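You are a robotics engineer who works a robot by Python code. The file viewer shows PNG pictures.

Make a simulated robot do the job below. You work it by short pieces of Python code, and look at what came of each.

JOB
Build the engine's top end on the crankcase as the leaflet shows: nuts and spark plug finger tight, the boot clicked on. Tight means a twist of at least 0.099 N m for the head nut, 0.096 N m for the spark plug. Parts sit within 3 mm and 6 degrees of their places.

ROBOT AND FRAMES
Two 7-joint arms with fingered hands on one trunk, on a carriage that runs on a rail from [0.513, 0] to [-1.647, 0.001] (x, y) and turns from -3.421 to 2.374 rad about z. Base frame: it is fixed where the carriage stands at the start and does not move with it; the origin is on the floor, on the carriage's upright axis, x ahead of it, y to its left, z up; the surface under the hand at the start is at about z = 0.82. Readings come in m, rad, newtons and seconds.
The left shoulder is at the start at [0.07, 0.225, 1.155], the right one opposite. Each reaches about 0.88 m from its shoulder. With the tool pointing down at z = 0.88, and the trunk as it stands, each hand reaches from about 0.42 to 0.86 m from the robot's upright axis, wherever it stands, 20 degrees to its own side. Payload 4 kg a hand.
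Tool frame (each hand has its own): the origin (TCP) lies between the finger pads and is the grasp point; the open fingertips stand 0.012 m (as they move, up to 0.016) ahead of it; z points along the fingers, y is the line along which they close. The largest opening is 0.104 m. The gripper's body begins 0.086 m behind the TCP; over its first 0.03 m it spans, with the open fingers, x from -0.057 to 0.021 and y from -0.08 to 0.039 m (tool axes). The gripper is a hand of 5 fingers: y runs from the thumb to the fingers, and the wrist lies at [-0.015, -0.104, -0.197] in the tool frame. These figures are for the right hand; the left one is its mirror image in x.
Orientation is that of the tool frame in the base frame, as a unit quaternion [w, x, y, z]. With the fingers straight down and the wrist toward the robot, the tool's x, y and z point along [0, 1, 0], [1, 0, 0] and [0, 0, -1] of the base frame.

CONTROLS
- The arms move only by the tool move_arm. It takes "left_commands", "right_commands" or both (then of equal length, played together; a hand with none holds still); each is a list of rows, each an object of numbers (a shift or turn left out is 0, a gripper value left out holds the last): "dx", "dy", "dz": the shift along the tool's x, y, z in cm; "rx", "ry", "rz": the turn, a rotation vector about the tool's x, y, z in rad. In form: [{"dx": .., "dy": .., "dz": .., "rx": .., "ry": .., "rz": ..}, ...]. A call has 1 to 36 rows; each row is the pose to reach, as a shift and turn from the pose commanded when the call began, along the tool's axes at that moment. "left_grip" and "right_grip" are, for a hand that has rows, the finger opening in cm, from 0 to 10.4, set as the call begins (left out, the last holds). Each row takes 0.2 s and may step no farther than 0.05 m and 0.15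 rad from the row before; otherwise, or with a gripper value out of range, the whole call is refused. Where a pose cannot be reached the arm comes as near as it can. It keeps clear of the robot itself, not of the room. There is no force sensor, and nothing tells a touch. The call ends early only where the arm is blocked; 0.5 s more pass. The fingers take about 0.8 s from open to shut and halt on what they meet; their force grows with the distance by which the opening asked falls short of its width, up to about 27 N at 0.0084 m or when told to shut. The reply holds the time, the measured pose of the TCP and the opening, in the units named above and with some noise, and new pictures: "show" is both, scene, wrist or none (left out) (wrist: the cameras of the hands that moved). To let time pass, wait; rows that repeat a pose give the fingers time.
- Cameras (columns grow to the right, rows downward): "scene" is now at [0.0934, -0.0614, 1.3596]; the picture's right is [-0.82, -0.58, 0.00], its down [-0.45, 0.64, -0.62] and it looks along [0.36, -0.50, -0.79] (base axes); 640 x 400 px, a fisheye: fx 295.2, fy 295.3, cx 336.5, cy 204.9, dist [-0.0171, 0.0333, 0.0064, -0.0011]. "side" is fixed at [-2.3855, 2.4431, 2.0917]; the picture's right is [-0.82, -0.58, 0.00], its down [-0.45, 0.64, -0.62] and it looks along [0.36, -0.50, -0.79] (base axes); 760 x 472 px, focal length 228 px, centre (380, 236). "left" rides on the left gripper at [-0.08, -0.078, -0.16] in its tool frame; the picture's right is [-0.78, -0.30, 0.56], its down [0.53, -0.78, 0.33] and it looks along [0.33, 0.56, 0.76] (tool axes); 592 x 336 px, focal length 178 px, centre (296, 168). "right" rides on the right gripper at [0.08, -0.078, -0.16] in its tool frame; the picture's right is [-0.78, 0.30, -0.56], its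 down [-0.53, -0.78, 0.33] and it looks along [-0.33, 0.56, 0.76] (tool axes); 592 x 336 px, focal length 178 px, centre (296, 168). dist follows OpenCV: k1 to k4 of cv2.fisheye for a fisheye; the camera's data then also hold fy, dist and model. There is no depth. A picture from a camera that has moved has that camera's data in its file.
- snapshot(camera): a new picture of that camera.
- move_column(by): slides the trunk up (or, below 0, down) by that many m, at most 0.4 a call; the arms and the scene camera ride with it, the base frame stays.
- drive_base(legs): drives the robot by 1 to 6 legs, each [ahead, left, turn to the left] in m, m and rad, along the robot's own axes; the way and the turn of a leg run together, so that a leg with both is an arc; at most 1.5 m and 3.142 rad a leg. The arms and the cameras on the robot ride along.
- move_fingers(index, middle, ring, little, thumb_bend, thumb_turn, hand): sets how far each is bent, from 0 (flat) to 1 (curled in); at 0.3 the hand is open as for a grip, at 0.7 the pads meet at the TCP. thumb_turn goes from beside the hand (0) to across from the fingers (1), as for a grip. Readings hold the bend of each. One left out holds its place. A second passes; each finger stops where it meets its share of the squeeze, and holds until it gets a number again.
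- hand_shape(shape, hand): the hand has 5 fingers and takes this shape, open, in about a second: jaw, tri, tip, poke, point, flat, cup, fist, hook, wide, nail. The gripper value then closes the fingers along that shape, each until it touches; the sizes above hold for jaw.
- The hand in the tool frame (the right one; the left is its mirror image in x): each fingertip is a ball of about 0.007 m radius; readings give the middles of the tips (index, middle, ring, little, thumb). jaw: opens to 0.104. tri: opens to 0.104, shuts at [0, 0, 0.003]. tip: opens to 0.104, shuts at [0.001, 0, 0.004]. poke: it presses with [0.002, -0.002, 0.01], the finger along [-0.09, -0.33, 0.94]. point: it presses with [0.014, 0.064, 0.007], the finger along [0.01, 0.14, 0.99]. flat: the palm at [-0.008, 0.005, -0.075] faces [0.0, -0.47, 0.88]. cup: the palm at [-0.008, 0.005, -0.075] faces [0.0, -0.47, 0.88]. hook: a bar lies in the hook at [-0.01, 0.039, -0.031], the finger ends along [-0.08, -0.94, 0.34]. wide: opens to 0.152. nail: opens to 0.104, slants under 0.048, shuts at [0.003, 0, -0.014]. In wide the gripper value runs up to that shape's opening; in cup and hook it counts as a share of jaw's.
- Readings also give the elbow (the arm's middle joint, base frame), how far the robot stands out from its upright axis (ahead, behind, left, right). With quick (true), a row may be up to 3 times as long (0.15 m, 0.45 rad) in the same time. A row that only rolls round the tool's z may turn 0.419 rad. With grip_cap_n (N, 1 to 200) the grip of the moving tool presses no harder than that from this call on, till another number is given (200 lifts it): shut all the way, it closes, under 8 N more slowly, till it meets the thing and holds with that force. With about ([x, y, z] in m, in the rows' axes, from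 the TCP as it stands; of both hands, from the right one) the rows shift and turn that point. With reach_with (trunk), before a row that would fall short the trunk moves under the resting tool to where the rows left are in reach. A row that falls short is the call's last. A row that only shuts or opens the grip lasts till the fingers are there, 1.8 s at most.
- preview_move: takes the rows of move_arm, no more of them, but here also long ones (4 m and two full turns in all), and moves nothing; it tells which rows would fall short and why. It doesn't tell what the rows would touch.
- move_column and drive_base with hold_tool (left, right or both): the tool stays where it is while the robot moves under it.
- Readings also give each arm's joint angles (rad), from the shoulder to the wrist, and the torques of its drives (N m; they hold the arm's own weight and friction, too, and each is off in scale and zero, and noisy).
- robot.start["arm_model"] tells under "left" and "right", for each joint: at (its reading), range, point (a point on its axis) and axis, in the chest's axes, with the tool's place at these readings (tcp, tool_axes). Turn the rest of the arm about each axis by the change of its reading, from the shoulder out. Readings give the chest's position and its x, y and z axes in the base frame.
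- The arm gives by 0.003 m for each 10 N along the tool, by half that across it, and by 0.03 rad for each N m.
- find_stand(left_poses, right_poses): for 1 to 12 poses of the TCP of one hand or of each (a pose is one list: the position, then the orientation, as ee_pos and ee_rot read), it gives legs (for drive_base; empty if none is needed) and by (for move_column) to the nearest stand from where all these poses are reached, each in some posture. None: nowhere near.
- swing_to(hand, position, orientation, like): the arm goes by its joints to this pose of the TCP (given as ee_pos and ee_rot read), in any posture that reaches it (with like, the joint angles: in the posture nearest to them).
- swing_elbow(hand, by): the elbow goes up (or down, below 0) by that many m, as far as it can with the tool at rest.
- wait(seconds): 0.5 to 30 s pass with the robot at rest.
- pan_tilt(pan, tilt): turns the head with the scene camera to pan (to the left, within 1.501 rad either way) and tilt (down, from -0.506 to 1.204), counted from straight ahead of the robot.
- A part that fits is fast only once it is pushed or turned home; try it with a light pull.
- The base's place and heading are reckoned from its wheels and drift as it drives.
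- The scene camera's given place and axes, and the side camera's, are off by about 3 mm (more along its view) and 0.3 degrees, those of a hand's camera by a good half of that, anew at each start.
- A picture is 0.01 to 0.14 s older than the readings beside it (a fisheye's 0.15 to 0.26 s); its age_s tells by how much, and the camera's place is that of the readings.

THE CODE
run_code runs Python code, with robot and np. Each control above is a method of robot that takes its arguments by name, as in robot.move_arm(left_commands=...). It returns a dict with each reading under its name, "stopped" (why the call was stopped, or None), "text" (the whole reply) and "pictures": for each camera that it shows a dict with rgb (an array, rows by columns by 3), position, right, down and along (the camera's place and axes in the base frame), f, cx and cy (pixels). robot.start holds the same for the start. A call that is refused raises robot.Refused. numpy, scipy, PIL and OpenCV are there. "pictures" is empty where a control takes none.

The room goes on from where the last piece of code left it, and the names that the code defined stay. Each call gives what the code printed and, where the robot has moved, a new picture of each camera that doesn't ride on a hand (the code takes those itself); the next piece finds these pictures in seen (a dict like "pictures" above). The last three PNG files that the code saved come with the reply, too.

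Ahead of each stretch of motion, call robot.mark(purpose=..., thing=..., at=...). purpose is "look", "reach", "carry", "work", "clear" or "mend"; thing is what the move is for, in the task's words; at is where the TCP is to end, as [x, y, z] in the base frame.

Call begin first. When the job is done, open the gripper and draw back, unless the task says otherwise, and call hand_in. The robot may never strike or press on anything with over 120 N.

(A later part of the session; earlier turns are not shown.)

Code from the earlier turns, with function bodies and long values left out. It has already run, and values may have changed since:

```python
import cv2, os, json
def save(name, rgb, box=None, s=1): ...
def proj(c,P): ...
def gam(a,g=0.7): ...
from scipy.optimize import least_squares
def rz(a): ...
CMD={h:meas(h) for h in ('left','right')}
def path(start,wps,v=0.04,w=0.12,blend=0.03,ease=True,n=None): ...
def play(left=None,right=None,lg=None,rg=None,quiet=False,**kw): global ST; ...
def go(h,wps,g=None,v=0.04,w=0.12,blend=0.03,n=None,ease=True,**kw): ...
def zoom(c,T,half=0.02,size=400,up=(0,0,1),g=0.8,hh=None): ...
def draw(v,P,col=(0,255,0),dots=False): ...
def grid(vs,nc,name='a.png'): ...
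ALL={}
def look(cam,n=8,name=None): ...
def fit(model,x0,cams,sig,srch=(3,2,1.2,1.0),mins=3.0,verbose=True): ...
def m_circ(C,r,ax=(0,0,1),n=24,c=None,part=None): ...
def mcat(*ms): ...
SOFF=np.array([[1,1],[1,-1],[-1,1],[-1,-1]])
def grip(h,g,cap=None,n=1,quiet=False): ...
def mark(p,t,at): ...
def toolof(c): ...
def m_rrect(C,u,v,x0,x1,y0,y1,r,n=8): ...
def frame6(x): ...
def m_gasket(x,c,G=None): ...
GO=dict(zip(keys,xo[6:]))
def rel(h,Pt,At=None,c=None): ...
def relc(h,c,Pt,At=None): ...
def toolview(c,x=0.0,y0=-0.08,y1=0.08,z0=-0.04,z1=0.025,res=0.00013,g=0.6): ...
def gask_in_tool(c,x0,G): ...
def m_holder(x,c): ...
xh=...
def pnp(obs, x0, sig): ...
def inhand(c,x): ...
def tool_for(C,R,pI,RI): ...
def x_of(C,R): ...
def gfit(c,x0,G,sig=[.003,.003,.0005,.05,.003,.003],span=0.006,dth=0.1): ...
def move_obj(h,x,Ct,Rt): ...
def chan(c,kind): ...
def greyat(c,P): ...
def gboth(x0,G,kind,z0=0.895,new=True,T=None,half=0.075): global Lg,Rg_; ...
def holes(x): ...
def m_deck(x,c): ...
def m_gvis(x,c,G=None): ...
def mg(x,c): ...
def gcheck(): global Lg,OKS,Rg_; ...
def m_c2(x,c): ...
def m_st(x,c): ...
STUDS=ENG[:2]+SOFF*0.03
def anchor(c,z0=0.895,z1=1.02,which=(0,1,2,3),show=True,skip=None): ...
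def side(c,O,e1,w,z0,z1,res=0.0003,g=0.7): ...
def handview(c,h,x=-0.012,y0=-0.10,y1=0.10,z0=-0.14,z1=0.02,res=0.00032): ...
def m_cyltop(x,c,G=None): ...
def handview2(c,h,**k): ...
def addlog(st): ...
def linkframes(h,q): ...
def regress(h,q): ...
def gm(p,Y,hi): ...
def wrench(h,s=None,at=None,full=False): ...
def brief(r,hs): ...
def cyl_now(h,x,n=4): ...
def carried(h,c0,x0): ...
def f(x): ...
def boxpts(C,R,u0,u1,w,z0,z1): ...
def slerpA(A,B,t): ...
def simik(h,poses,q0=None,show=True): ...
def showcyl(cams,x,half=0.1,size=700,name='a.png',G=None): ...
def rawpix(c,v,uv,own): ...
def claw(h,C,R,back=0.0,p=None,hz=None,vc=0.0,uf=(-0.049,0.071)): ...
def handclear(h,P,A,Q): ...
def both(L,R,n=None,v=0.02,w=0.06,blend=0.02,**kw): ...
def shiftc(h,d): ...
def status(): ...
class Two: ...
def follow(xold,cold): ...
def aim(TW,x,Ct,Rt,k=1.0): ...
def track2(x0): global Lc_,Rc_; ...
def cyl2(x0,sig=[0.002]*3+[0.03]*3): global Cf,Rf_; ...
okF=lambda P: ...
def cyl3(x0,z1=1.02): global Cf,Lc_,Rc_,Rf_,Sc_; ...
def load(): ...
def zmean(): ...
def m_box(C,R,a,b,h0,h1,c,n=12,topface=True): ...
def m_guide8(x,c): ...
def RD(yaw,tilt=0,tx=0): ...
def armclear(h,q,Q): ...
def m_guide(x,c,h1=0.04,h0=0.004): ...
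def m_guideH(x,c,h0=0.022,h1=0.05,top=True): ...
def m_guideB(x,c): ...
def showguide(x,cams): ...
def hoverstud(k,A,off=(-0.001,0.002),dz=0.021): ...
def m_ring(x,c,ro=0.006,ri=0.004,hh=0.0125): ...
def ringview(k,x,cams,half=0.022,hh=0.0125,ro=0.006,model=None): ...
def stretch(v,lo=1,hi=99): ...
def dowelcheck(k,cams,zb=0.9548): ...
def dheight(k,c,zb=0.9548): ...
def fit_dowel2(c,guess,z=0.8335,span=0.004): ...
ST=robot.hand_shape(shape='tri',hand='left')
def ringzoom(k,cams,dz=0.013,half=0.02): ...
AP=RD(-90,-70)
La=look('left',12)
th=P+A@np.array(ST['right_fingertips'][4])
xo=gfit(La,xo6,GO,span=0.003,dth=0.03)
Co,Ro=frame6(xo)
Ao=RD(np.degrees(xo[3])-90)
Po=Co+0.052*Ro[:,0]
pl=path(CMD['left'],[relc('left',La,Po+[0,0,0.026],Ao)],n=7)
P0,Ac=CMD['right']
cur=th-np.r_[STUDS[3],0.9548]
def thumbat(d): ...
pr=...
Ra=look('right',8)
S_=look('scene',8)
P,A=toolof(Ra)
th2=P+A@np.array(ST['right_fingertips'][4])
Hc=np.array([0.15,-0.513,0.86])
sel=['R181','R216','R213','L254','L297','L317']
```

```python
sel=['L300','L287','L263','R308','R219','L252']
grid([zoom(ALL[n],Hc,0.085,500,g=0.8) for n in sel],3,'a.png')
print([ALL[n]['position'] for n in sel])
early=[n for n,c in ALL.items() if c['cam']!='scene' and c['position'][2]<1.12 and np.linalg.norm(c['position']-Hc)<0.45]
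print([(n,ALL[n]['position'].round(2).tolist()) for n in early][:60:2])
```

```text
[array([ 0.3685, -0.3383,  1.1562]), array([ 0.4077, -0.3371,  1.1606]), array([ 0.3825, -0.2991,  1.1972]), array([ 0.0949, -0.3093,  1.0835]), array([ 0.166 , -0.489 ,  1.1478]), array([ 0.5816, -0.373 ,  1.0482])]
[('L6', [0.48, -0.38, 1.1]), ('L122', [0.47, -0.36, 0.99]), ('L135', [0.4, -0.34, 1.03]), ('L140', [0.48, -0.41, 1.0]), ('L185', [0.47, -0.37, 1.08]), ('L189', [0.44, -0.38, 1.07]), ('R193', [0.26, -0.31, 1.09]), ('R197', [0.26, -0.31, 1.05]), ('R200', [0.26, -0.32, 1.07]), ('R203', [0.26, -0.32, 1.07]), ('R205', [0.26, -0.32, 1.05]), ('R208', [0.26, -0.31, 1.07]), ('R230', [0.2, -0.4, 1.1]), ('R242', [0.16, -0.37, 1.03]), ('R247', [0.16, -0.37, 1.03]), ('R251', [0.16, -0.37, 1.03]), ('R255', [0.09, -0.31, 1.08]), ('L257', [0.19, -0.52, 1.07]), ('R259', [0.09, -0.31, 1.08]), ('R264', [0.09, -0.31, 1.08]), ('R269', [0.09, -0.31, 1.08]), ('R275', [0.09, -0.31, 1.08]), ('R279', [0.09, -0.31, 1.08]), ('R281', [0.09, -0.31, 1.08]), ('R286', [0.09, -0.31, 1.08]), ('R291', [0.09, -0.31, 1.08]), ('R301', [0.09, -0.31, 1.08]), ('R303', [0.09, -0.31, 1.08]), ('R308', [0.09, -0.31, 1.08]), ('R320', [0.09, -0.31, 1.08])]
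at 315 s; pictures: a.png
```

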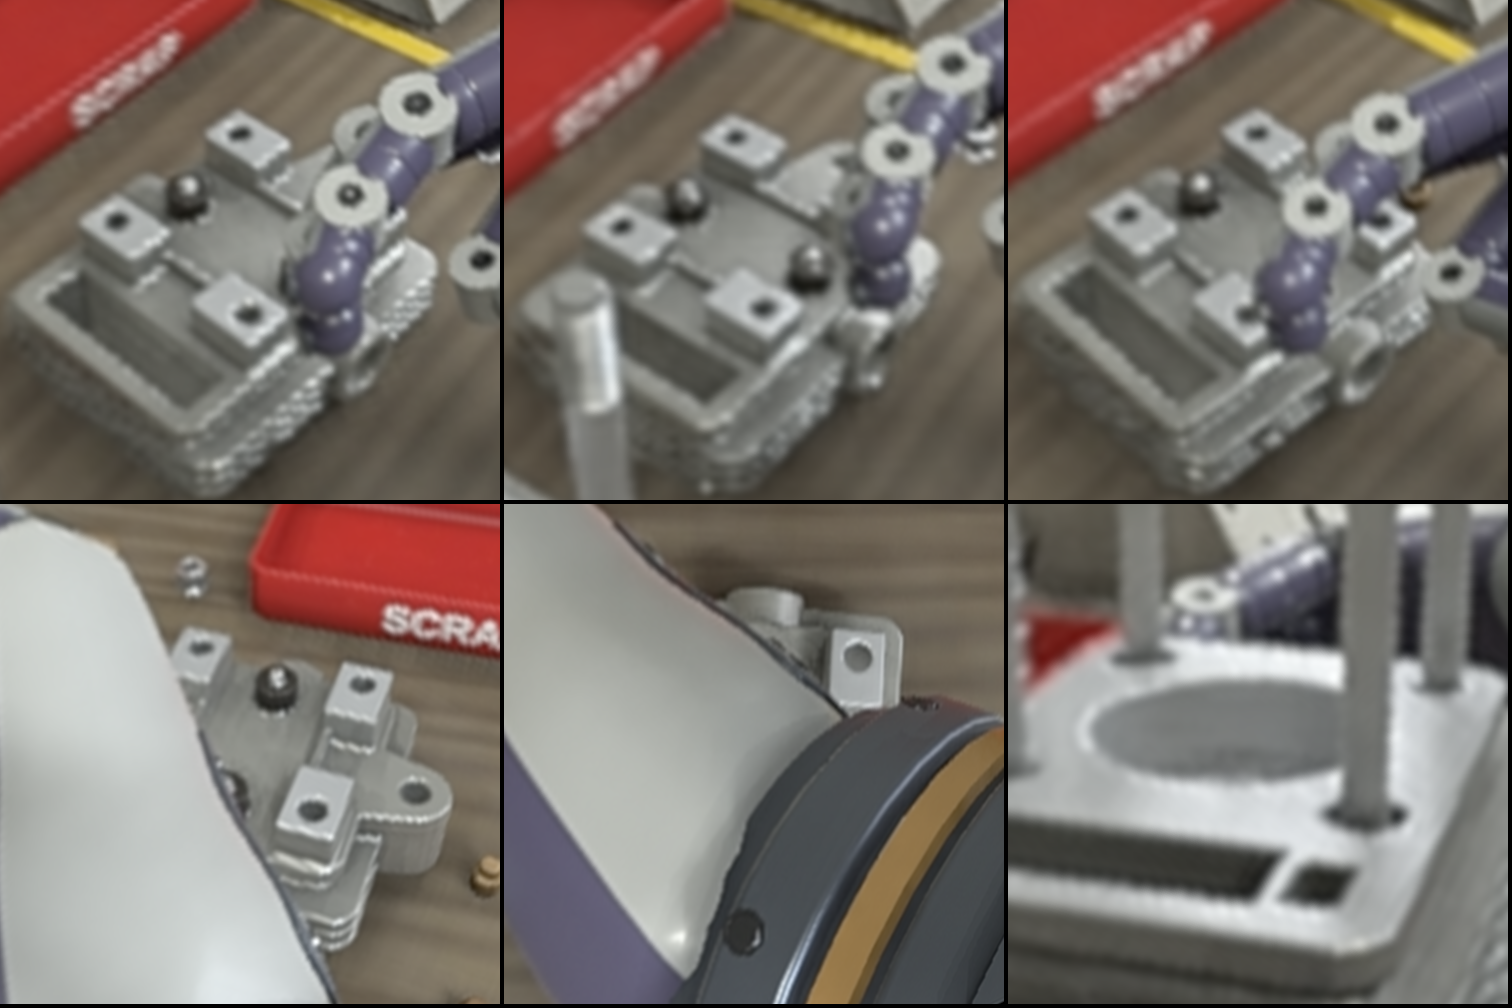

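```python
def m_head(x,c,p=None):
    """frame at the pads' top plane, over the bore centre"""
    p=p if p is not None else HP; C,R=frame6(x); u,v,n=R.T; ms=[]
    for i,j in SOFF:
        ms.append(m_circ(C+0.03*(i*u+j*v),0.0046,n,10))
        ms.append(m_rrect(C+0.03*i*u,u,v,-p[0],p[0],*((p[1],p[2]) if j>0 else (-p[2],-p[1])),0.0008,3))
    Dk=C-p[3]*n
    ms.append(m_rrect(Dk,u,v,0.045,0.063,-0.0332,0.0332,0.001,5)); ms.append(m_circ(C-p[5]*n-p[4]*u,0.005,n,12))
    return mcat(*ms)
HP=np.array([0.009,0.0135,0.039,0.010,0.054,0.010])
vv=zoom(ALL['L254'],Hc,0.085,500,g=0.8); v3=zoom(ALL['L297'],Hc,0.085,500,g=0.8); v4=zoom(ALL['R308'],Hc,0.085,500,g=0.8)
obs=[(vv,uv,p) for uv,p in (((173,141),(.03,-.03,0)),((356,157),(-.03,-.03,0)),((160,328),(.03,.03,0)),((342,338),(-.03,.03,0)))]+[(v3,uv,p) for uv,p in (((127,197),(.03,-.03,0)),((281,121),(-.03,-.03,0)),((214,343),(.03,.03,0)),((373,254),(-.03,.03,0)))]+[(v4,uv,p) for uv,p in (((201,145),(.03,-.03,0)),((363,181),(-.03,-.03,0)),((313,307),(-.03,.03,0)))]
s=least_squares(f,[0.15,-0.513,0.875,0,0,0],x_scale=[.01]*3+[.1]*3); print(s.x[:3],np.degrees(s.x[3:]),np.abs(s.fun).max())
cs=[ALL[n] for n in ('L254','L297','R308','L287','L317')]
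xx=fit(lambda x,c:m_head(x[:6],c,x[6:]),np.r_[s.x[:4],0,0,HP],cs,[.002,.002,.002,.03,.003,.003,.001,.002,.001,.003,.003,.003],srch=(2,1.5,1,1)); print(xx[:3],np.degrees(xx[3:6]),xx[6:])
xhd=xx[:6]; HP=xx[6:]; C,R=frame6(xhd); vs=[]
for c in [ALL[n] for n in ('L254','R308','L287','L263')]:
    v=zoom(c,Hc,0.085,650,g=0.8); draw(v,m_head(xhd,c)[0],dots=True)
    for z,col in ((0.821,(255,0,0)),(0.845,(255,255,0))): draw(v,m_rrect(np.r_[C[:2],z],R[:,0],R[:,1],-0.049,0.071,-0.05,0.05,0.01,10)[0],col,True)
    draw(v,m_rrect(C-HP[3]*R[:,2],R[:,0],R[:,1],-0.042,0.070,-0.042,0.042,0.007,10)[0],(0,255,255),True)
    vs.append(v)
grid(vs,2,'a.png')
```

```text
[ 0.1488 -0.5158  0.8722] [-4.3287  0.2683  0.4089] 3.2112185415990666
  fit [('L254', 115, 0.2), ('L297', 118, 0.22), ('R308', 62, 0.32), ('L287', 116, 0.31), ('L317', 120, 0.24)]
[ 0.1484 -0.5162  0.872 ] [-4.2593 -0.015   0.0438] [0.009  0.0133 0.0389 0.0144 0.0566 0.0134]
at 315 s; pictures: a.png
```

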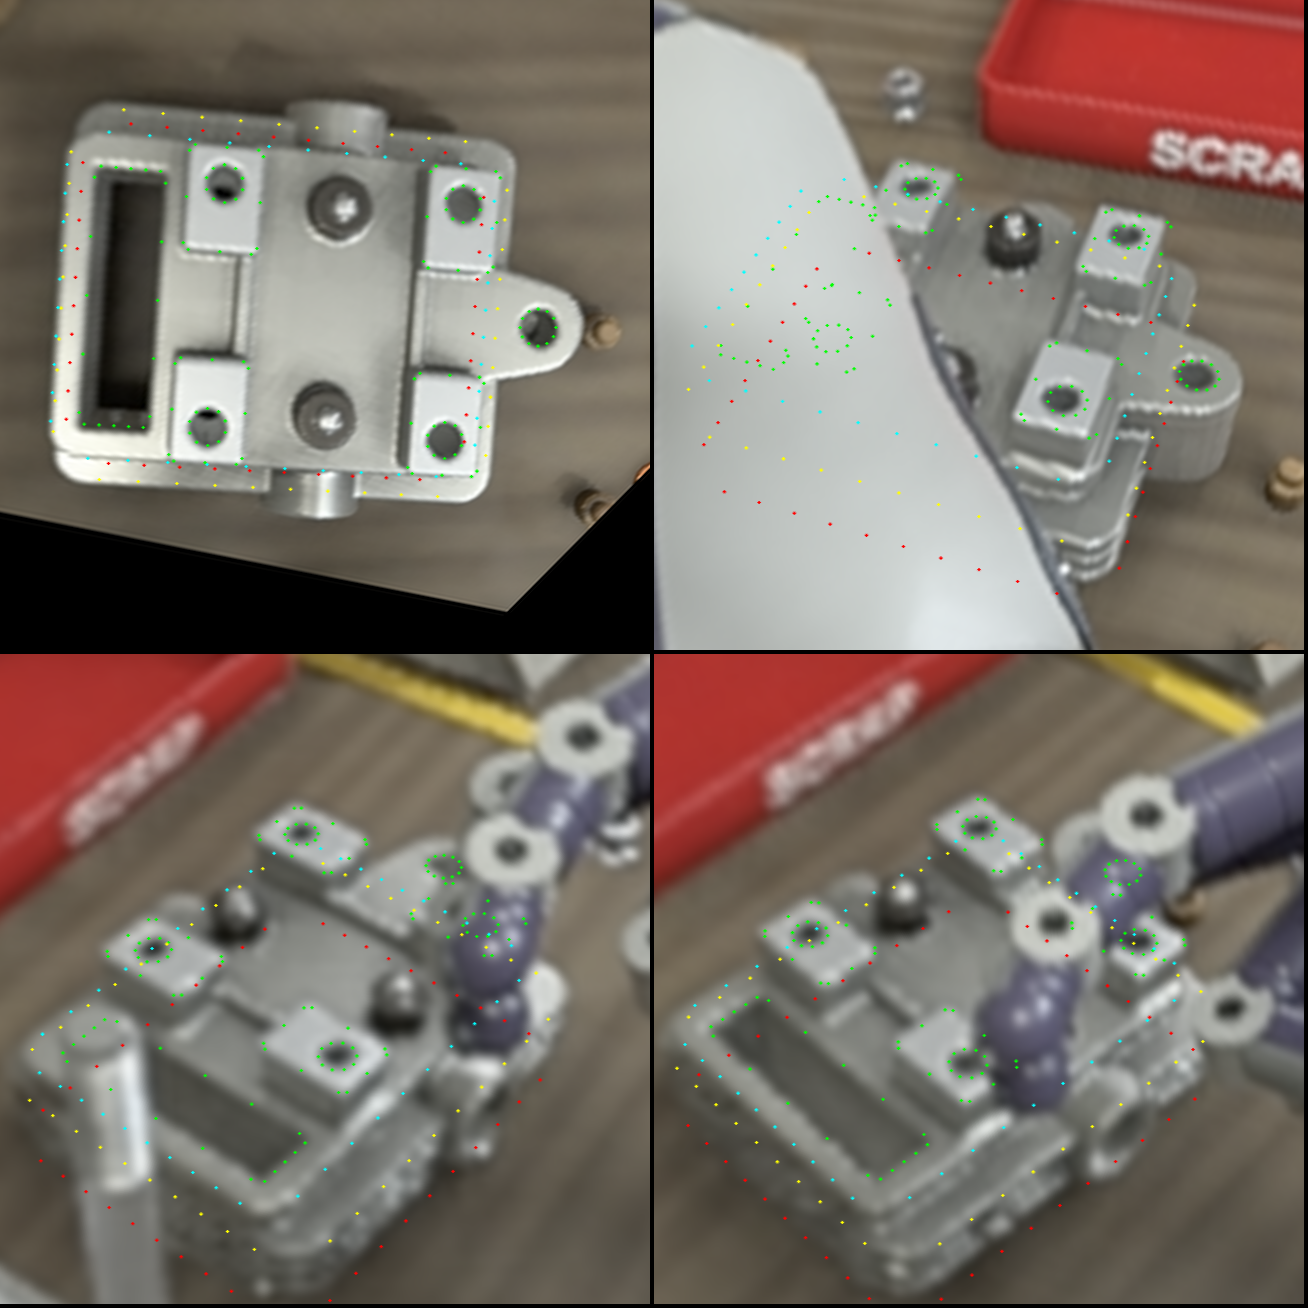

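```python
La=look('left',8); xo=gfit(La,xo,GO,span=0.002,dth=0.02); Co,Ro=frame6(xo); P,A=toolof(La); print(xo, A.T@(Co-P))
zg=0.8418
Po=Co+0.052*Ro[:,0]; Po[2]=zg-0.0085
mark('reach','head gasket',Po)
pl=path(CMD['left'],[relc('left',La,Po,RD(np.degrees(xo[3])-90))],n=5)
RO=(np.array([0.245,-0.53,1.015]),AP)
pr=path(CMD['right'],[(CMD['right'][0]+[-0.02,0,0.004],AP),RO],n=5)
r=play(left=pl,right=pr,rg=6.0)
Lb=look('left',8); xo2=gfit(Lb,xo,GO,span=0.002,dth=0.02); p,R=inhand(Lb,xo2); print(xo2,p*1000,ST['left_fingertips'])
v2=zoom(Lb,Co+0.03*Ro[:,0],0.08,700,g=0.6); draw(v2,m_gasket(xo2,Lb,GO)[0],dots=True); grid([v2],1,'a.png')
```

```text
fit [('L333', 126, 0.19)]
[ 0.6706 -0.4406  0.8429  1.3217 -0.0069 -0.0007] [-0.0508 -0.0017  0.0168]
t 316.9 stopped: None
  left [ 0.6852 -0.3924  0.8336] err [0.7 0.  1.2] [ 0.2  0.  -0.2] gap 0.0943 F [ 0.5 -0.1 -0.7] q [0.48, 0.9, -1.34, 1.55, 0.29, -1.35, 2.33]
  right [ 0.2441 -0.5318  1.0151] err [-0.9 -1.8  0.1] [-0.1 -0.2 -0.2] gap 0.0607 F [ 0.5 -0.3 -0.2] q [0.14, 0.46, -0.54, 1.55, 1.61, -0.41, 0.13]
  fit [('L334', 117, 0.16)]
[ 0.6713 -0.4409  0.8436  1.32   -0.005  -0.0007] [-51.4704  -0.8691  -9.933 ] [[-0.0085, 0.0547, 0.0035], [0.0086, 0.0544, 0.0038], [0.0243, -0.0072, -0.0545], [0.0361, -0.0077, -0.0619], [-0.0001, -0.0558, 0.0029]]
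at 317 s; pictures: scene, side, a.png
```

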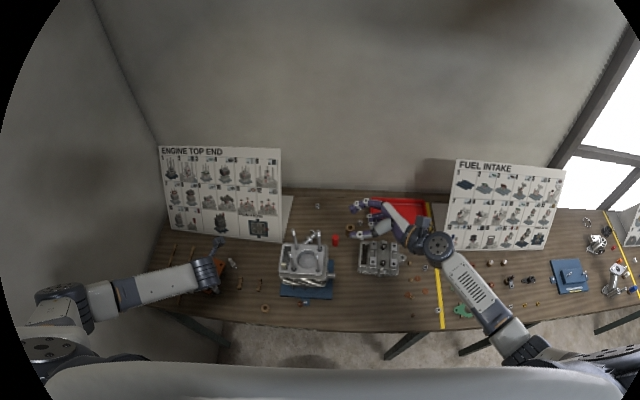

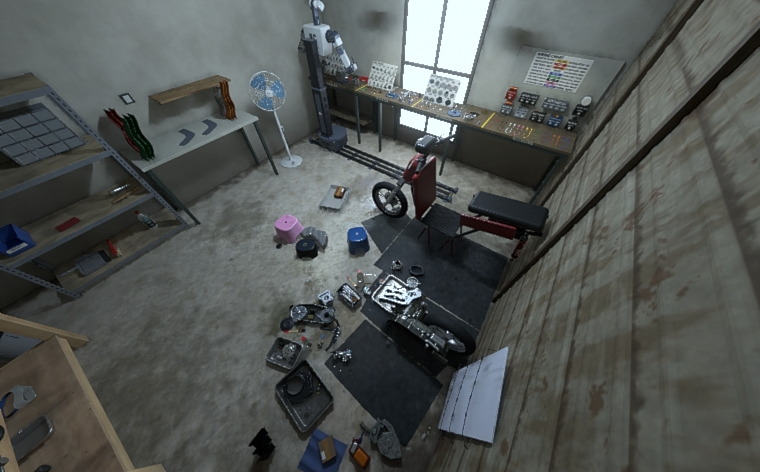

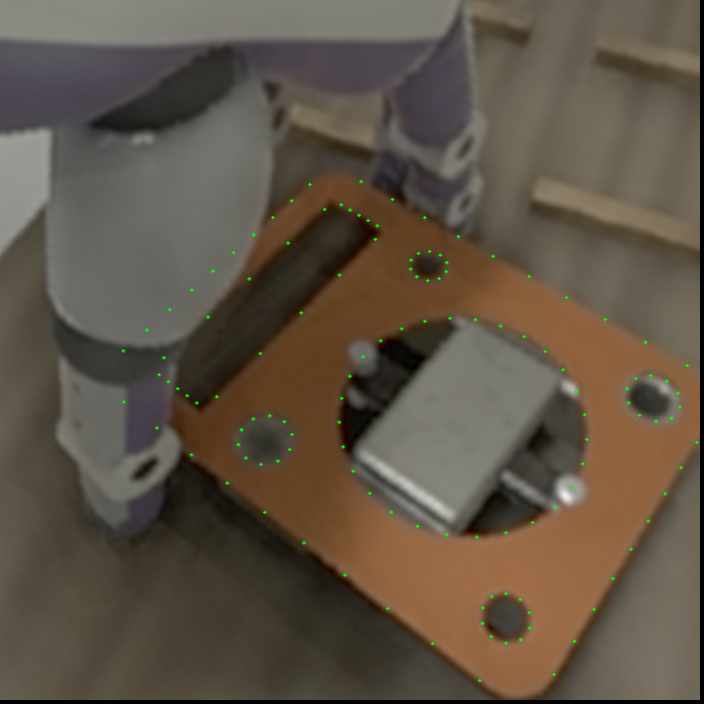

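```python
r=grip('left',7.6,6)
mark('carry','head gasket',[0.409,-0.4495,0.98])
P0,Ac=CMD['left']; r=go('left',[(P0+[0,0,0.02],Ac)],n=3); print(ST['left_fingertips'])
Lc=look('left',8); sgk=[.003,.003,.002,.05,.08,.08]
xo3=gfit(Lc,carried('left',Lb,xo2),GO,sig=sgk,span=0.003,dth=0.03); p,R=inhand(Lc,xo3); print(xo3[:3],np.degrees(xo3[3:]),p*1000)
v2=zoom(Lc,frame6(xo3)[0]+0.02*Ro[:,0],0.08,700,g=0.6); draw(v2,m_gasket(xo3,Lc,GO)[0],dots=True); grid([v2],1,'a.png')
```

```text
t 318.3 stopped: None
  left [ 0.6855 -0.3923  0.8335] err [1.  0.1 1.1] [ 0.2  0.  -0.2] gap 0.0719 F [-0.2 -0.1  0.3] q [0.48, 0.9, -1.34, 1.55, 0.29, -1.35, 2.33]
   tips [[-0.009, 0.0435, 0.0038], [0.0089, 0.0443, 0.0043], [0.0247, -0.007, -0.0616], [0.036, -0.0082, -0.0663], [0.0, -0.0406, 0.0023]]
t 319.4 stopped: None
  left [ 0.6845 -0.3918  0.8547] err [-0.   0.6  2.3] [ 0.2  0.  -0.2] gap 0.0738 F [-0.2 -0.3  0.2] q [0.51, 0.94, -1.35, 1.63, 0.31, -1.39, 2.33]
[[-0.009, 0.0435, 0.0038], [0.0089, 0.0463, 0.0044], [0.025, -0.0057, -0.0573], [0.0366, -0.0066, -0.0624], [-0.0014, -0.0425, 0.0031]]
  fit [('L335', 77, 0.22)]
[ 0.6682 -0.4411  0.8615] [74.2631  3.5309 -0.4278] [-52.2304  -2.0539  -7.4541]
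at 319 s; pictures: scene, side, a.png
```

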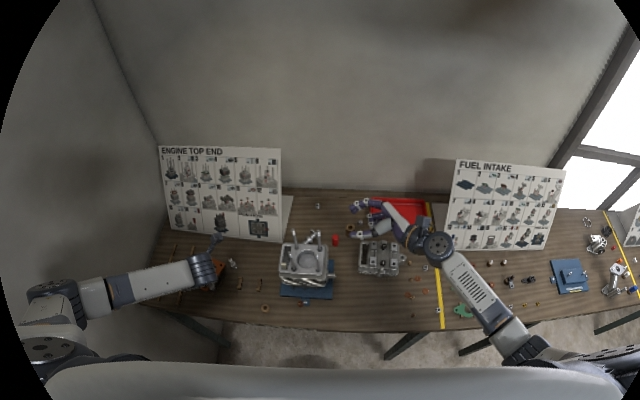

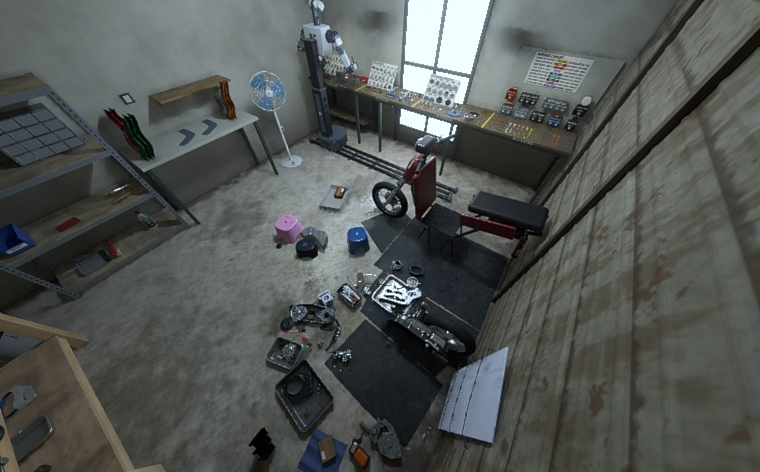

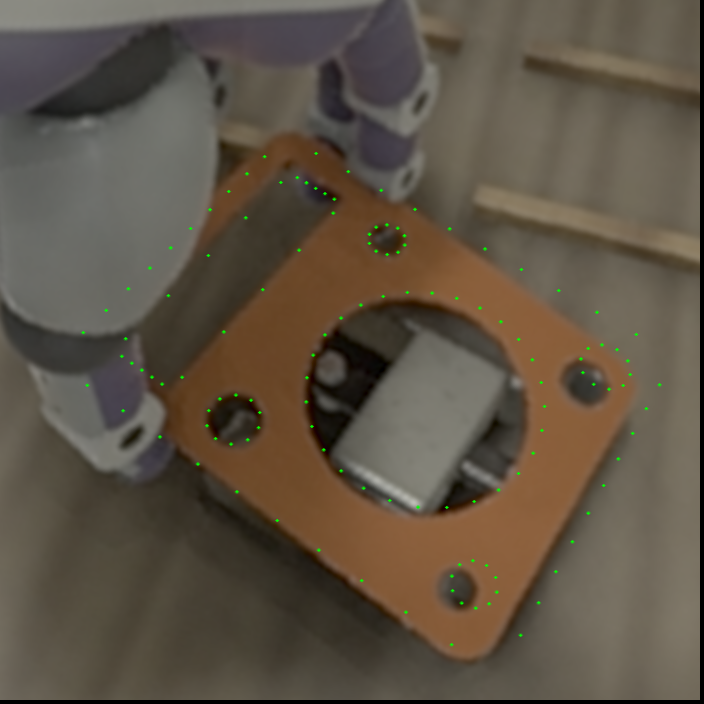

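```python
obs=[(v2,uv,p) for uv,p in (((235,420),(.03,.03,0)),((386,240),(.03,-.03,0)),((457,588),(-.03,.03,0)),((586,383),(-.03,-.03,0)))]
s=least_squares(f,xo3,x_scale=[.01]*3+[.1]*3); 
Ld=look('left',8)
xo4=fit(lambda x,c:m_gasket(x,c,GO),s.x,[Ld],sgk,srch=(2,1.5,1),mins=2); p,R=inhand(Ld,xo4); C,Rw=frame6(xo4); print(xo4[:3],np.degrees(xo4[3:]),p*1000,R, 'far end z',(C-0.042*Rw[:,0])[2],'at grip',(p+R@[0.052,0.042,0])*1000,(p+R@[0.052,-0.042,0])*1000)
v2=zoom(Ld,C+0.02*Rw[:,0],0.08,600,g=0.6); draw(v2,m_gasket(xo4,Ld,GO)[0],dots=True); Rr=look('right',8); v3=zoom(Rr,C,0.08,600,g=0.6); draw(v3,m_gasket(xo4,Rr,GO)[0],dots=True); grid([v2,v3],2,'a.png')
```

```text
fit [('L336', 118, 0.16)]
[ 0.6698 -0.4397  0.8536] [74.095  12.189  -4.4182] [-50.5504  -0.8673   0.4806] [[ 0.975   0.0321 -0.2197]
 [ 0.0272 -0.9993 -0.0252]
 [-0.2204  0.0186 -0.9752]] far end z 0.8441702035766805 at grip [  1.4981 -41.4254 -10.1964] [ -1.1951  42.5169 -11.7611]
at 319 s; pictures: a.png
```

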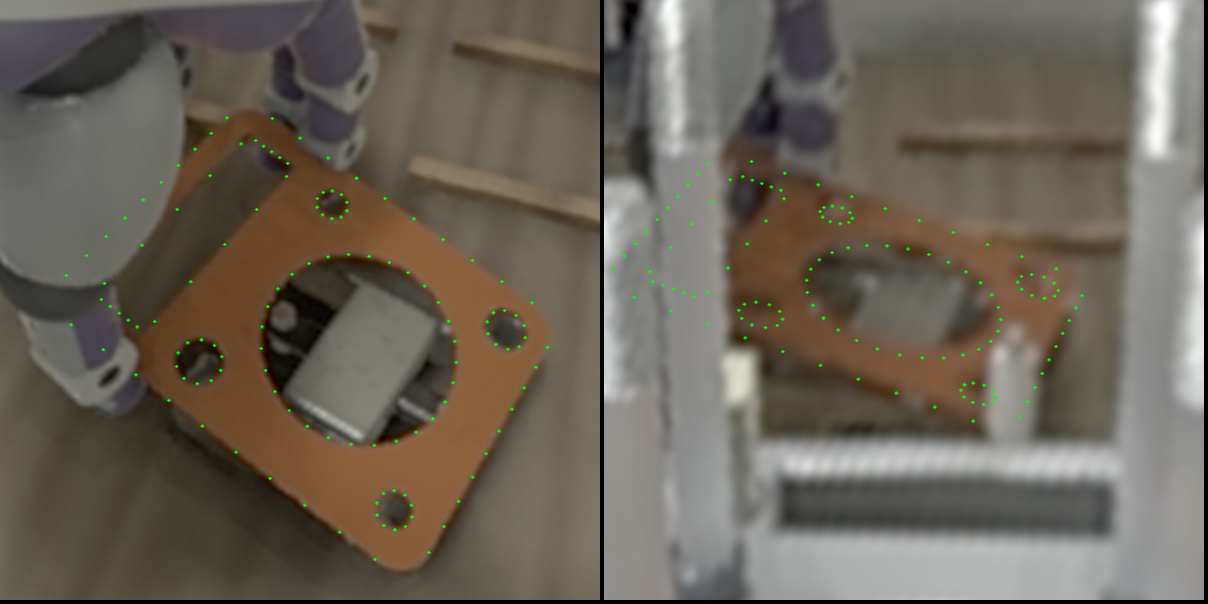

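```python
r=grip('left',6.4,12)
def gask(x0,h='left',n=6,show=True):
    global Lg_
    Lg_=look(h,n); mod=lambda x,c:m_gasket(x,c,GO)
    x=fit(mod,trackm(x0,[Lg_],mod,[.002,.002,.003,.02,.08,.08]),[Lg_],sgk,srch=(2,1.5,1),mins=2); p,R=inhand(Lg_,x); C,Rw=frame6(x)
    print(x[:3],np.degrees(x[3:]).round(1),'in hand',(p*1000).round(1),'droop',round(np.degrees(np.arcsin(-R[2,0])),1),'depth at grip',[round(float((p+R@[0.052,s*0.042,0])[2]*1000),1) for s in (1,-1)])
    if show: v=zoom(Lg_,C+0.02*Rw[:,0],0.08,600,g=0.6); draw(v,mod(x,Lg_)[0],dots=True); grid([v],1,'a.png')
    return x
def trackm(x0,cams,mod,sd,N=400,its=9):
    gs=[]
    for c in cams:
        g=cv2.GaussianBlur(np.asarray(c['rgb'],np.float32),(0,0),0.9); gs.append(np.minimum(np.sqrt((cv2.Sobel(g,cv2.CV_32F,1,0)**2+cv2.Sobel(g,cv2.CV_32F,0,1)**2).sum(2)),120))
    P0=mod(np.zeros(6),cams[0])[0]; rng=np.random.default_rng(0); mu=np.array(x0,float); sd=np.array(sd,float)
    for it in range(its):
        X=mu+rng.normal(size=(N,6))*sd; Pw=np.array([C+P0@R.T for C,R in map(frame6,X)]); sc=0
        for c,M in zip(cams,gs):
            uv=proj(c,Pw).astype(np.float32); sc=sc+cv2.remap(M,uv[...,0],uv[...,1],cv2.INTER_LINEAR).sum(1)
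        E=X[np.argsort(-sc)[:20]]; mu=E.mean(0); sd=0.5*sd+0.55*E.std(0)
    return mu
xo5=gask(xo4)
```

```text
t 320.4 stopped: None
  left [ 0.6845 -0.3917  0.8543] err [-0.   0.7  1.9] [ 0.2  0.  -0.2] gap 0.0619 F [-0.3  0.1  0.2] q [0.51, 0.94, -1.35, 1.62, 0.31, -1.39, 2.33]
   tips [[-0.009, 0.0412, 0.0038], [0.0088, 0.0378, 0.0032], [0.0253, -0.006, -0.0614], [0.0359, -0.0071, -0.0675], [-0.0007, -0.0372, 0.0035]]
  fit [('L338', 116, 0.2)]
[ 0.6702 -0.4398  0.8552] [73.1 13.6 -1.3] in hand [-50.7  -0.5  -1.5] droop 13.2 depth at grip [-15.1, -11.5]
at 320 s; pictures: scene, side, a.png
```

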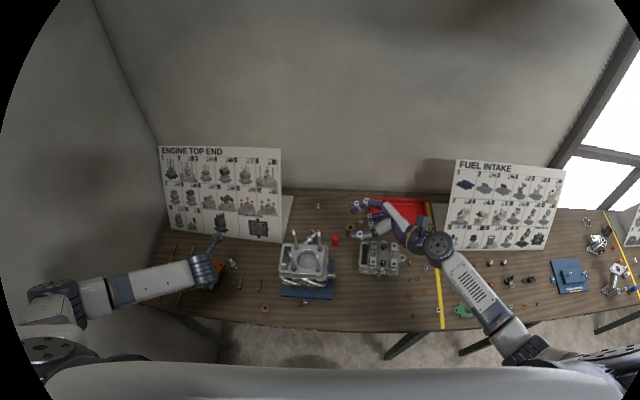

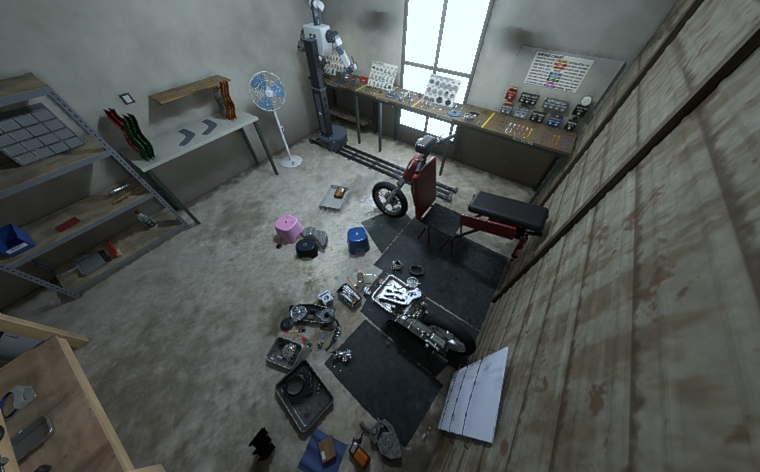

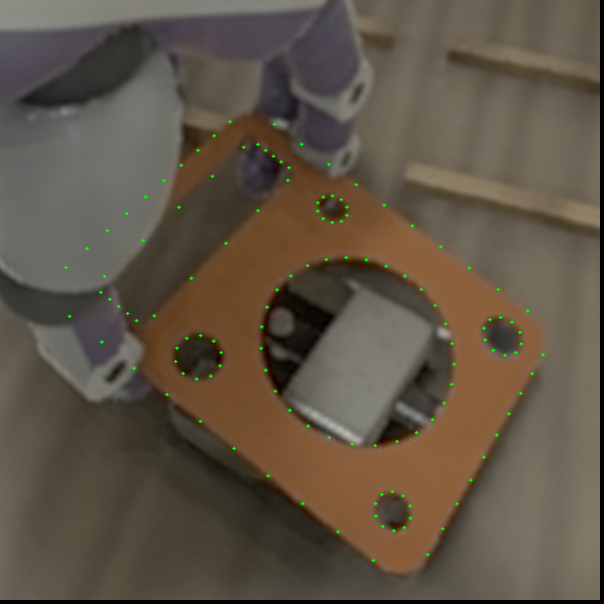

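```python
C,Rw=frame6(xo5); Rl=rz(xo5[3]); c5=Lg_
tg=move_obj('left',xo5,C+[0,0,0.022],Rl)
r=go('left',[tg],n=4); print(ST['left_fingertips'])
xo6b=gask(carried('left',c5,xo5))
```

```text
t 321.8 stopped: None
  left [ 0.6847 -0.3941  0.8638] err [0.4 0.3 0.8] [-0.   0.1 -0.4] gap 0.0653 F [-0.2 -0.1  0.5] q [0.41, 1.0, -1.34, 1.72, 0.08, -1.3, 2.58]
[[-0.0087, 0.0419, 0.0044], [0.0086, 0.0398, 0.0037], [0.0247, -0.0076, -0.0592], [0.0364, -0.0079, -0.0633], [-0.0002, -0.0385, 0.0028]]
  fit [('L339', 118, 0.15)]
[ 0.6697 -0.4377  0.8607] [73.1 20.6 -7.8] in hand [-43.8  -1.5  14.3] droop 35.5 depth at grip [-16.8, -15.1]
at 322 s; pictures: scene, side, a.png
```

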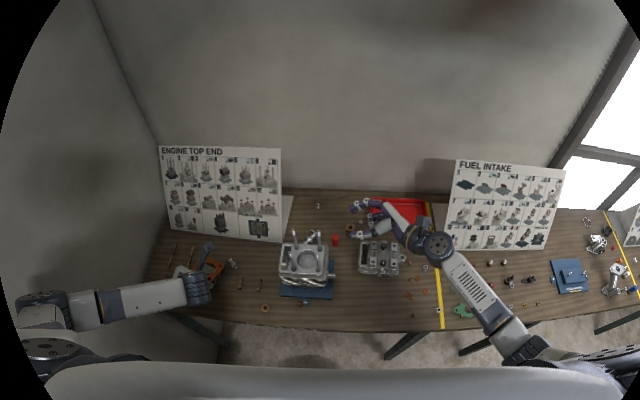

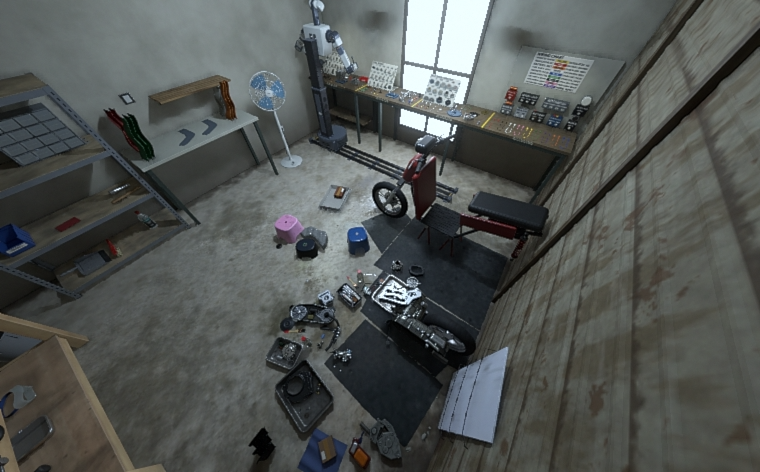

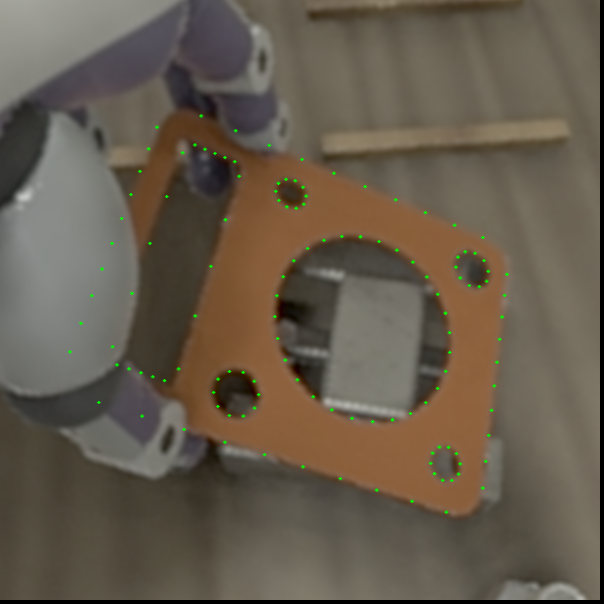

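```python
import inspect
S=look('scene',8); Lc=look('left',8); Rc_=look('right',8)
save('a.png',S['rgb'],s=2); save('b.png',gam(Lc['rgb'],0.7),s=2); save('c.png',gam(Rc_['rgb'],0.8),s=2)
print(S['name'],Lc['name'],Rc_['name'])
print({k:v for k,v in ST.items() if k not in('pictures','text','arm_model')})
print(GO, xo6b, xh, xhd, HP)
```

```text
S340 L341 R342
{'stopped': None, 't': 321.8, 'left_ee_pos': [0.6847, -0.3941, 0.8638], 'left_ee_rot': [0.085, 0.784, 0.609, -0.083], 'left_finger_gap': 0.0653, 'left_shape': 'tri', 'left_bend': [0.43, 0.45, 0.97, 0.98, 0.45, 1.0], 'left_fingertips': [[-0.0087, 0.0419, 0.0044], [0.0086, 0.0398, 0.0037], [0.0247, -0.0076, -0.0592], [0.0364, -0.0079, -0.0633], [-0.0002, -0.0385, 0.0028]], 'left_joint angles': [0.412, 1.005, -1.339, 1.721, 0.075, -1.302, 2.585], 'left_joint torques': [7.15, 9.67, 5.77, 2.95, -0.66, -0.2, -0.05], 'left_elbow': [0.7743, -0.1342, 1.2443], 'right_ee_pos': [0.2445, -0.5319, 1.0149], 'right_ee_rot': [0.002, 0.818, -0.001, 0.575], 'right_finger_gap': 0.0607, 'right_shape': 'tri', 'right_bend': [0.47, 0.47, 0.95, 0.96, 0.46, 1.0], 'right_fingertips': [[0.0096, 0.0368, 0.0036], [-0.0088, 0.0372, 0.0035], [-0.0246, -0.0072, -0.0548], [-0.0361, -0.0079, -0.0622], [0.0004, -0.0382, 0.0032]], 'right_joint angles': [0.143, 0.459, -0.536, 1.553, 1.614, -0.407, 0.136], 'right_joint torques': [8.91, 4.52, 4.2, 8.26, 0.38, 0.45, 0.09], 'right_elbow': [-0.0917, -0.1401, 1.1197], "left joints allow a turn about the tool's z of": [1.92, -3.665], 'trunk travel left (down, up)': [-0.921, 0.019], 'robot x, y, heading': [0.2697, -0.0009, -1.528], 'stands out': [0.597, 0.228, 0.574, 2.14], 'chest position': [0.2689, 0.0005, 1.4255], 'chest axes': [[0.0378, -0.9993, -0.0001], [0.9993, 0.0378, -0.0001], [0.0001, -0.0001, 1.0]],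 'head pan, tilt': [0.002, 0.93]}
{'x0': np.float64(-0.04213331714694049), 'x1': np.float64(0.07038772616541117), 'w': np.float64(0.04226815691375136), 'rb': np.float64(0.026489442859433582), 's0': np.float64(0.04536219506201242), 's1': np.float64(0.06177624434614387), 'sw': np.float64(0.032587344425657236), 'rbig': np.float64(0.00574735635492135), 'rs': np.float64(0.004569584708931093)} [ 0.6697 -0.4377  0.8607  1.276   0.3601 -0.1355] [ 0.671  -0.4402  0.8416 -0.2464 -0.0001  0.0004  0.004   0.0089  0.0388] [ 0.1484 -0.5162  0.872  -0.0743 -0.0003  0.0008] [0.009  0.0133 0.0389 0.0144 0.0566 0.0134]
at 322 s; pictures: a.png, b.png, c.png
```

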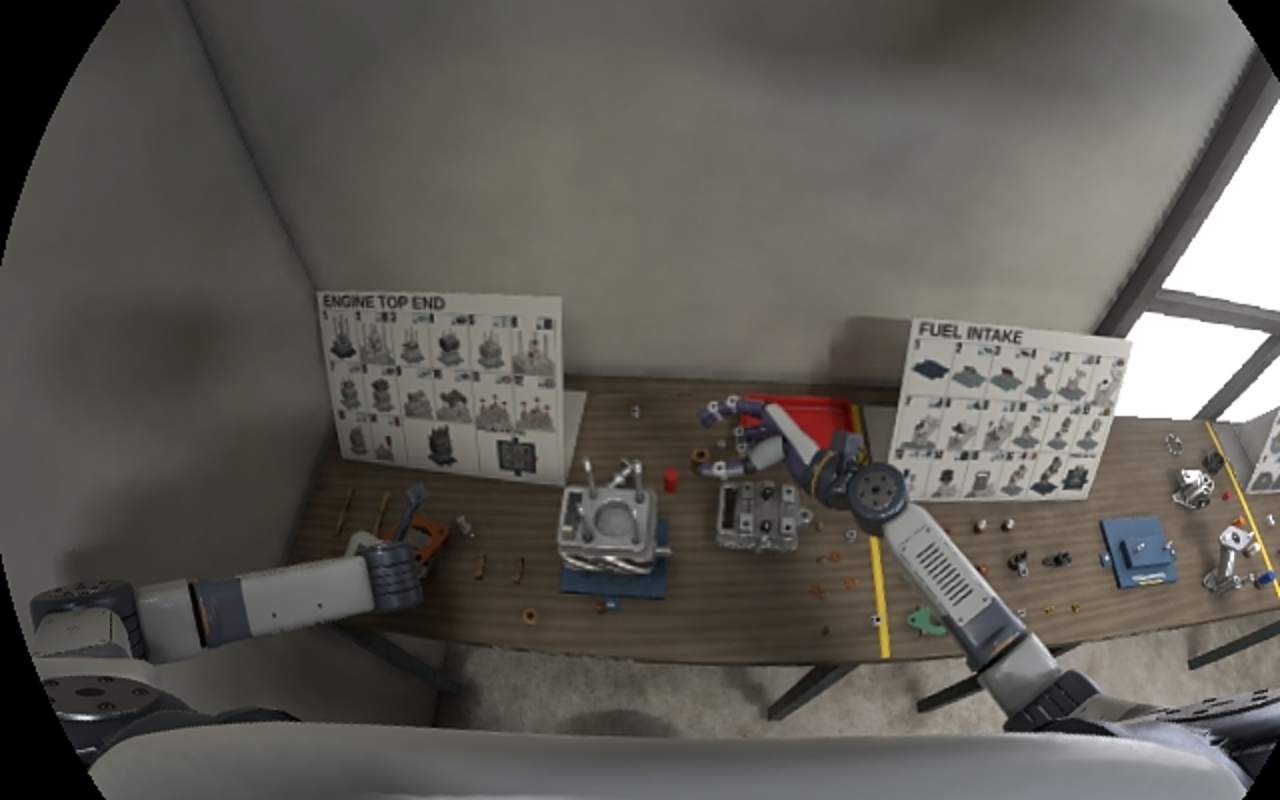

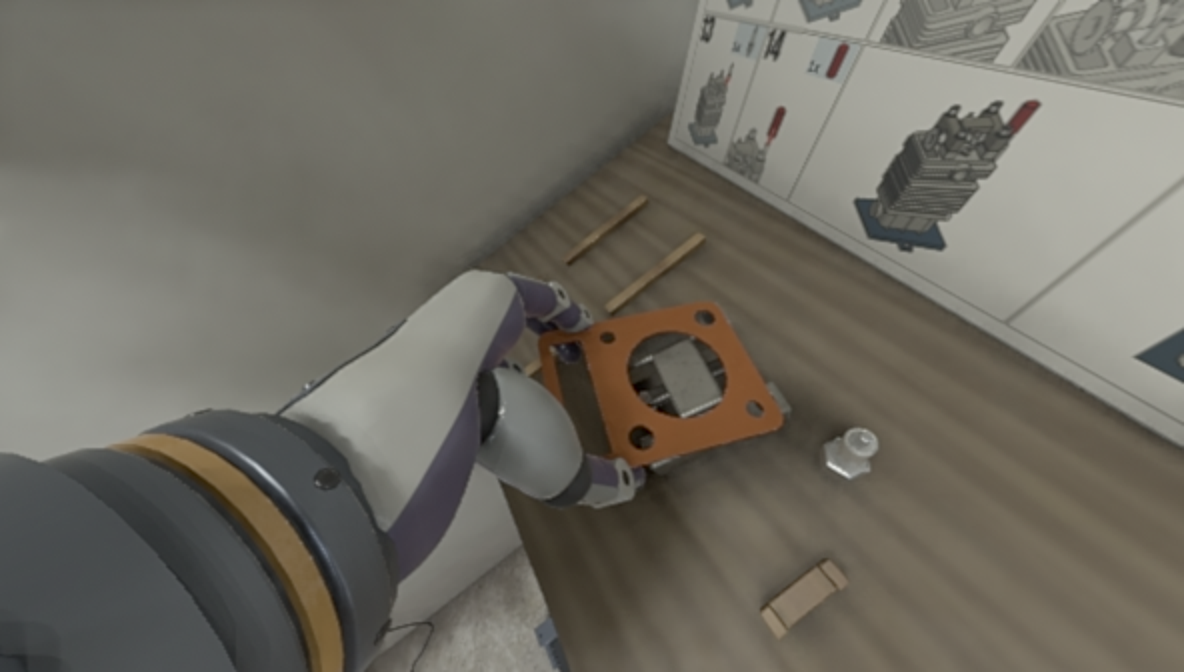

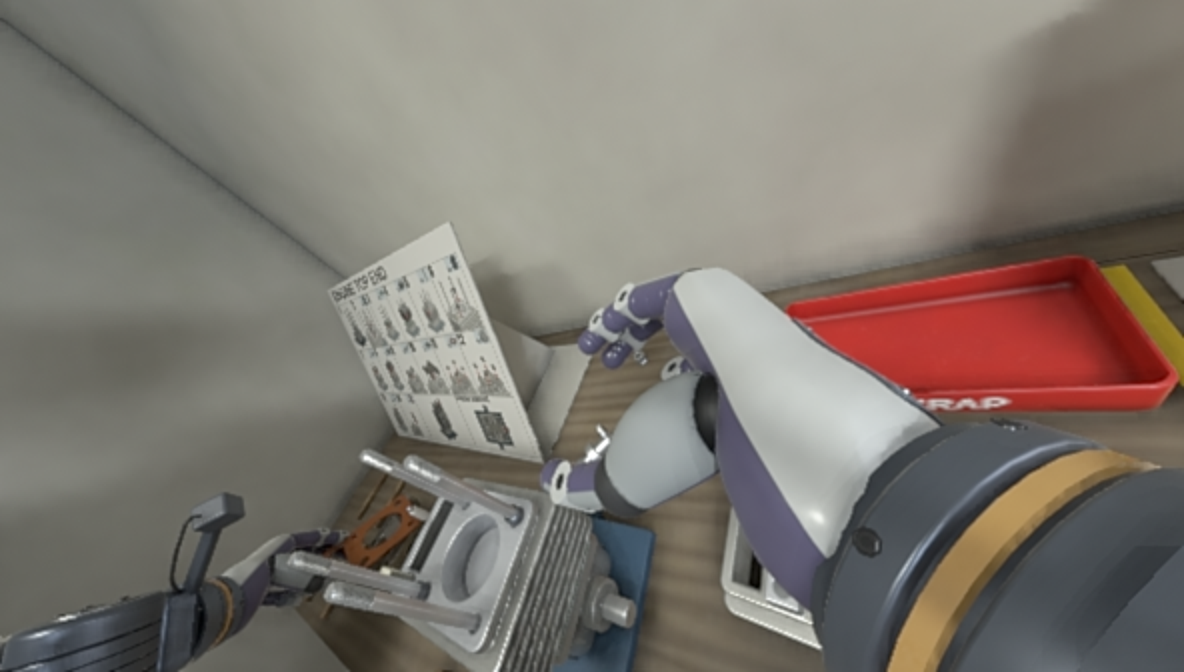

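```python
Ch=np.array([0.671,-0.440,0.84])
cands=[]
for k,c in ALL.items():
    try:
        d=np.linalg.norm(c['position']-Ch); uv=proj(c,Ch)
        if d<0.33 and 20<uv[0]<c['rgb'].shape[1]-20 and 20<uv[1]<c['rgb'].shape[0]-20 and (Ch-c['position'])@c['along']>0: cands.append((k,round(d,3)))
    except Exception as e: pass
print(cands)
vs=[]
for k,d in cands[:24]:
    v=zoom(ALL[k],Ch,0.07,300,g=0.7); cv2.putText(v['rgb'],k,(5,15),cv2.FONT_HERSHEY_PLAIN,1,(255,255,0),1); vs.append(v)
while len(vs)%6: vs.append(np.zeros((300,300,3),np.uint8))
grid(vs,6,'a.png')
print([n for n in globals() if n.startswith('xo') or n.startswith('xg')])
print(CMD['left'])
```

```text
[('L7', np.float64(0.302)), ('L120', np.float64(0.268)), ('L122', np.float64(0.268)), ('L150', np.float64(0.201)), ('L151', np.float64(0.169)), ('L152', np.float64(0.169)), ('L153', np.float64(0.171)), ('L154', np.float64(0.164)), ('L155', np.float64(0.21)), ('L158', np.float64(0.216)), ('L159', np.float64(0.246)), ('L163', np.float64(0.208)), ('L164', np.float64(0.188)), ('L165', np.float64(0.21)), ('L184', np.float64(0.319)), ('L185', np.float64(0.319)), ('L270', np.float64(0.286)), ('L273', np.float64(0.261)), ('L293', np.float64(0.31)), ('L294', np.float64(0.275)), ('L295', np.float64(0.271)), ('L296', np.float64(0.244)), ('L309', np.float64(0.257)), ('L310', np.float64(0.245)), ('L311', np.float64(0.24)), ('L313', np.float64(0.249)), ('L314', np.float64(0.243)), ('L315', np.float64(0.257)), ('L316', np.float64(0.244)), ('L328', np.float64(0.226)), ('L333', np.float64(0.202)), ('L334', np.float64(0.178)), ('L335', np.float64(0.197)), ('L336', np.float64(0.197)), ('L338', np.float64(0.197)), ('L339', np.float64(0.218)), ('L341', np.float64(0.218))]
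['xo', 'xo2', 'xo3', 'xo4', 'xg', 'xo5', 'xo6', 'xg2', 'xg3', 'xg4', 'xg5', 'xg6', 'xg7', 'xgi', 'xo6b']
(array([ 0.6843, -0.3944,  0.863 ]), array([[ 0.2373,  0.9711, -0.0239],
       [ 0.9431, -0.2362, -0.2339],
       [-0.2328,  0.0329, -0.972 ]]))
at 322 s; pictures: a.png
```

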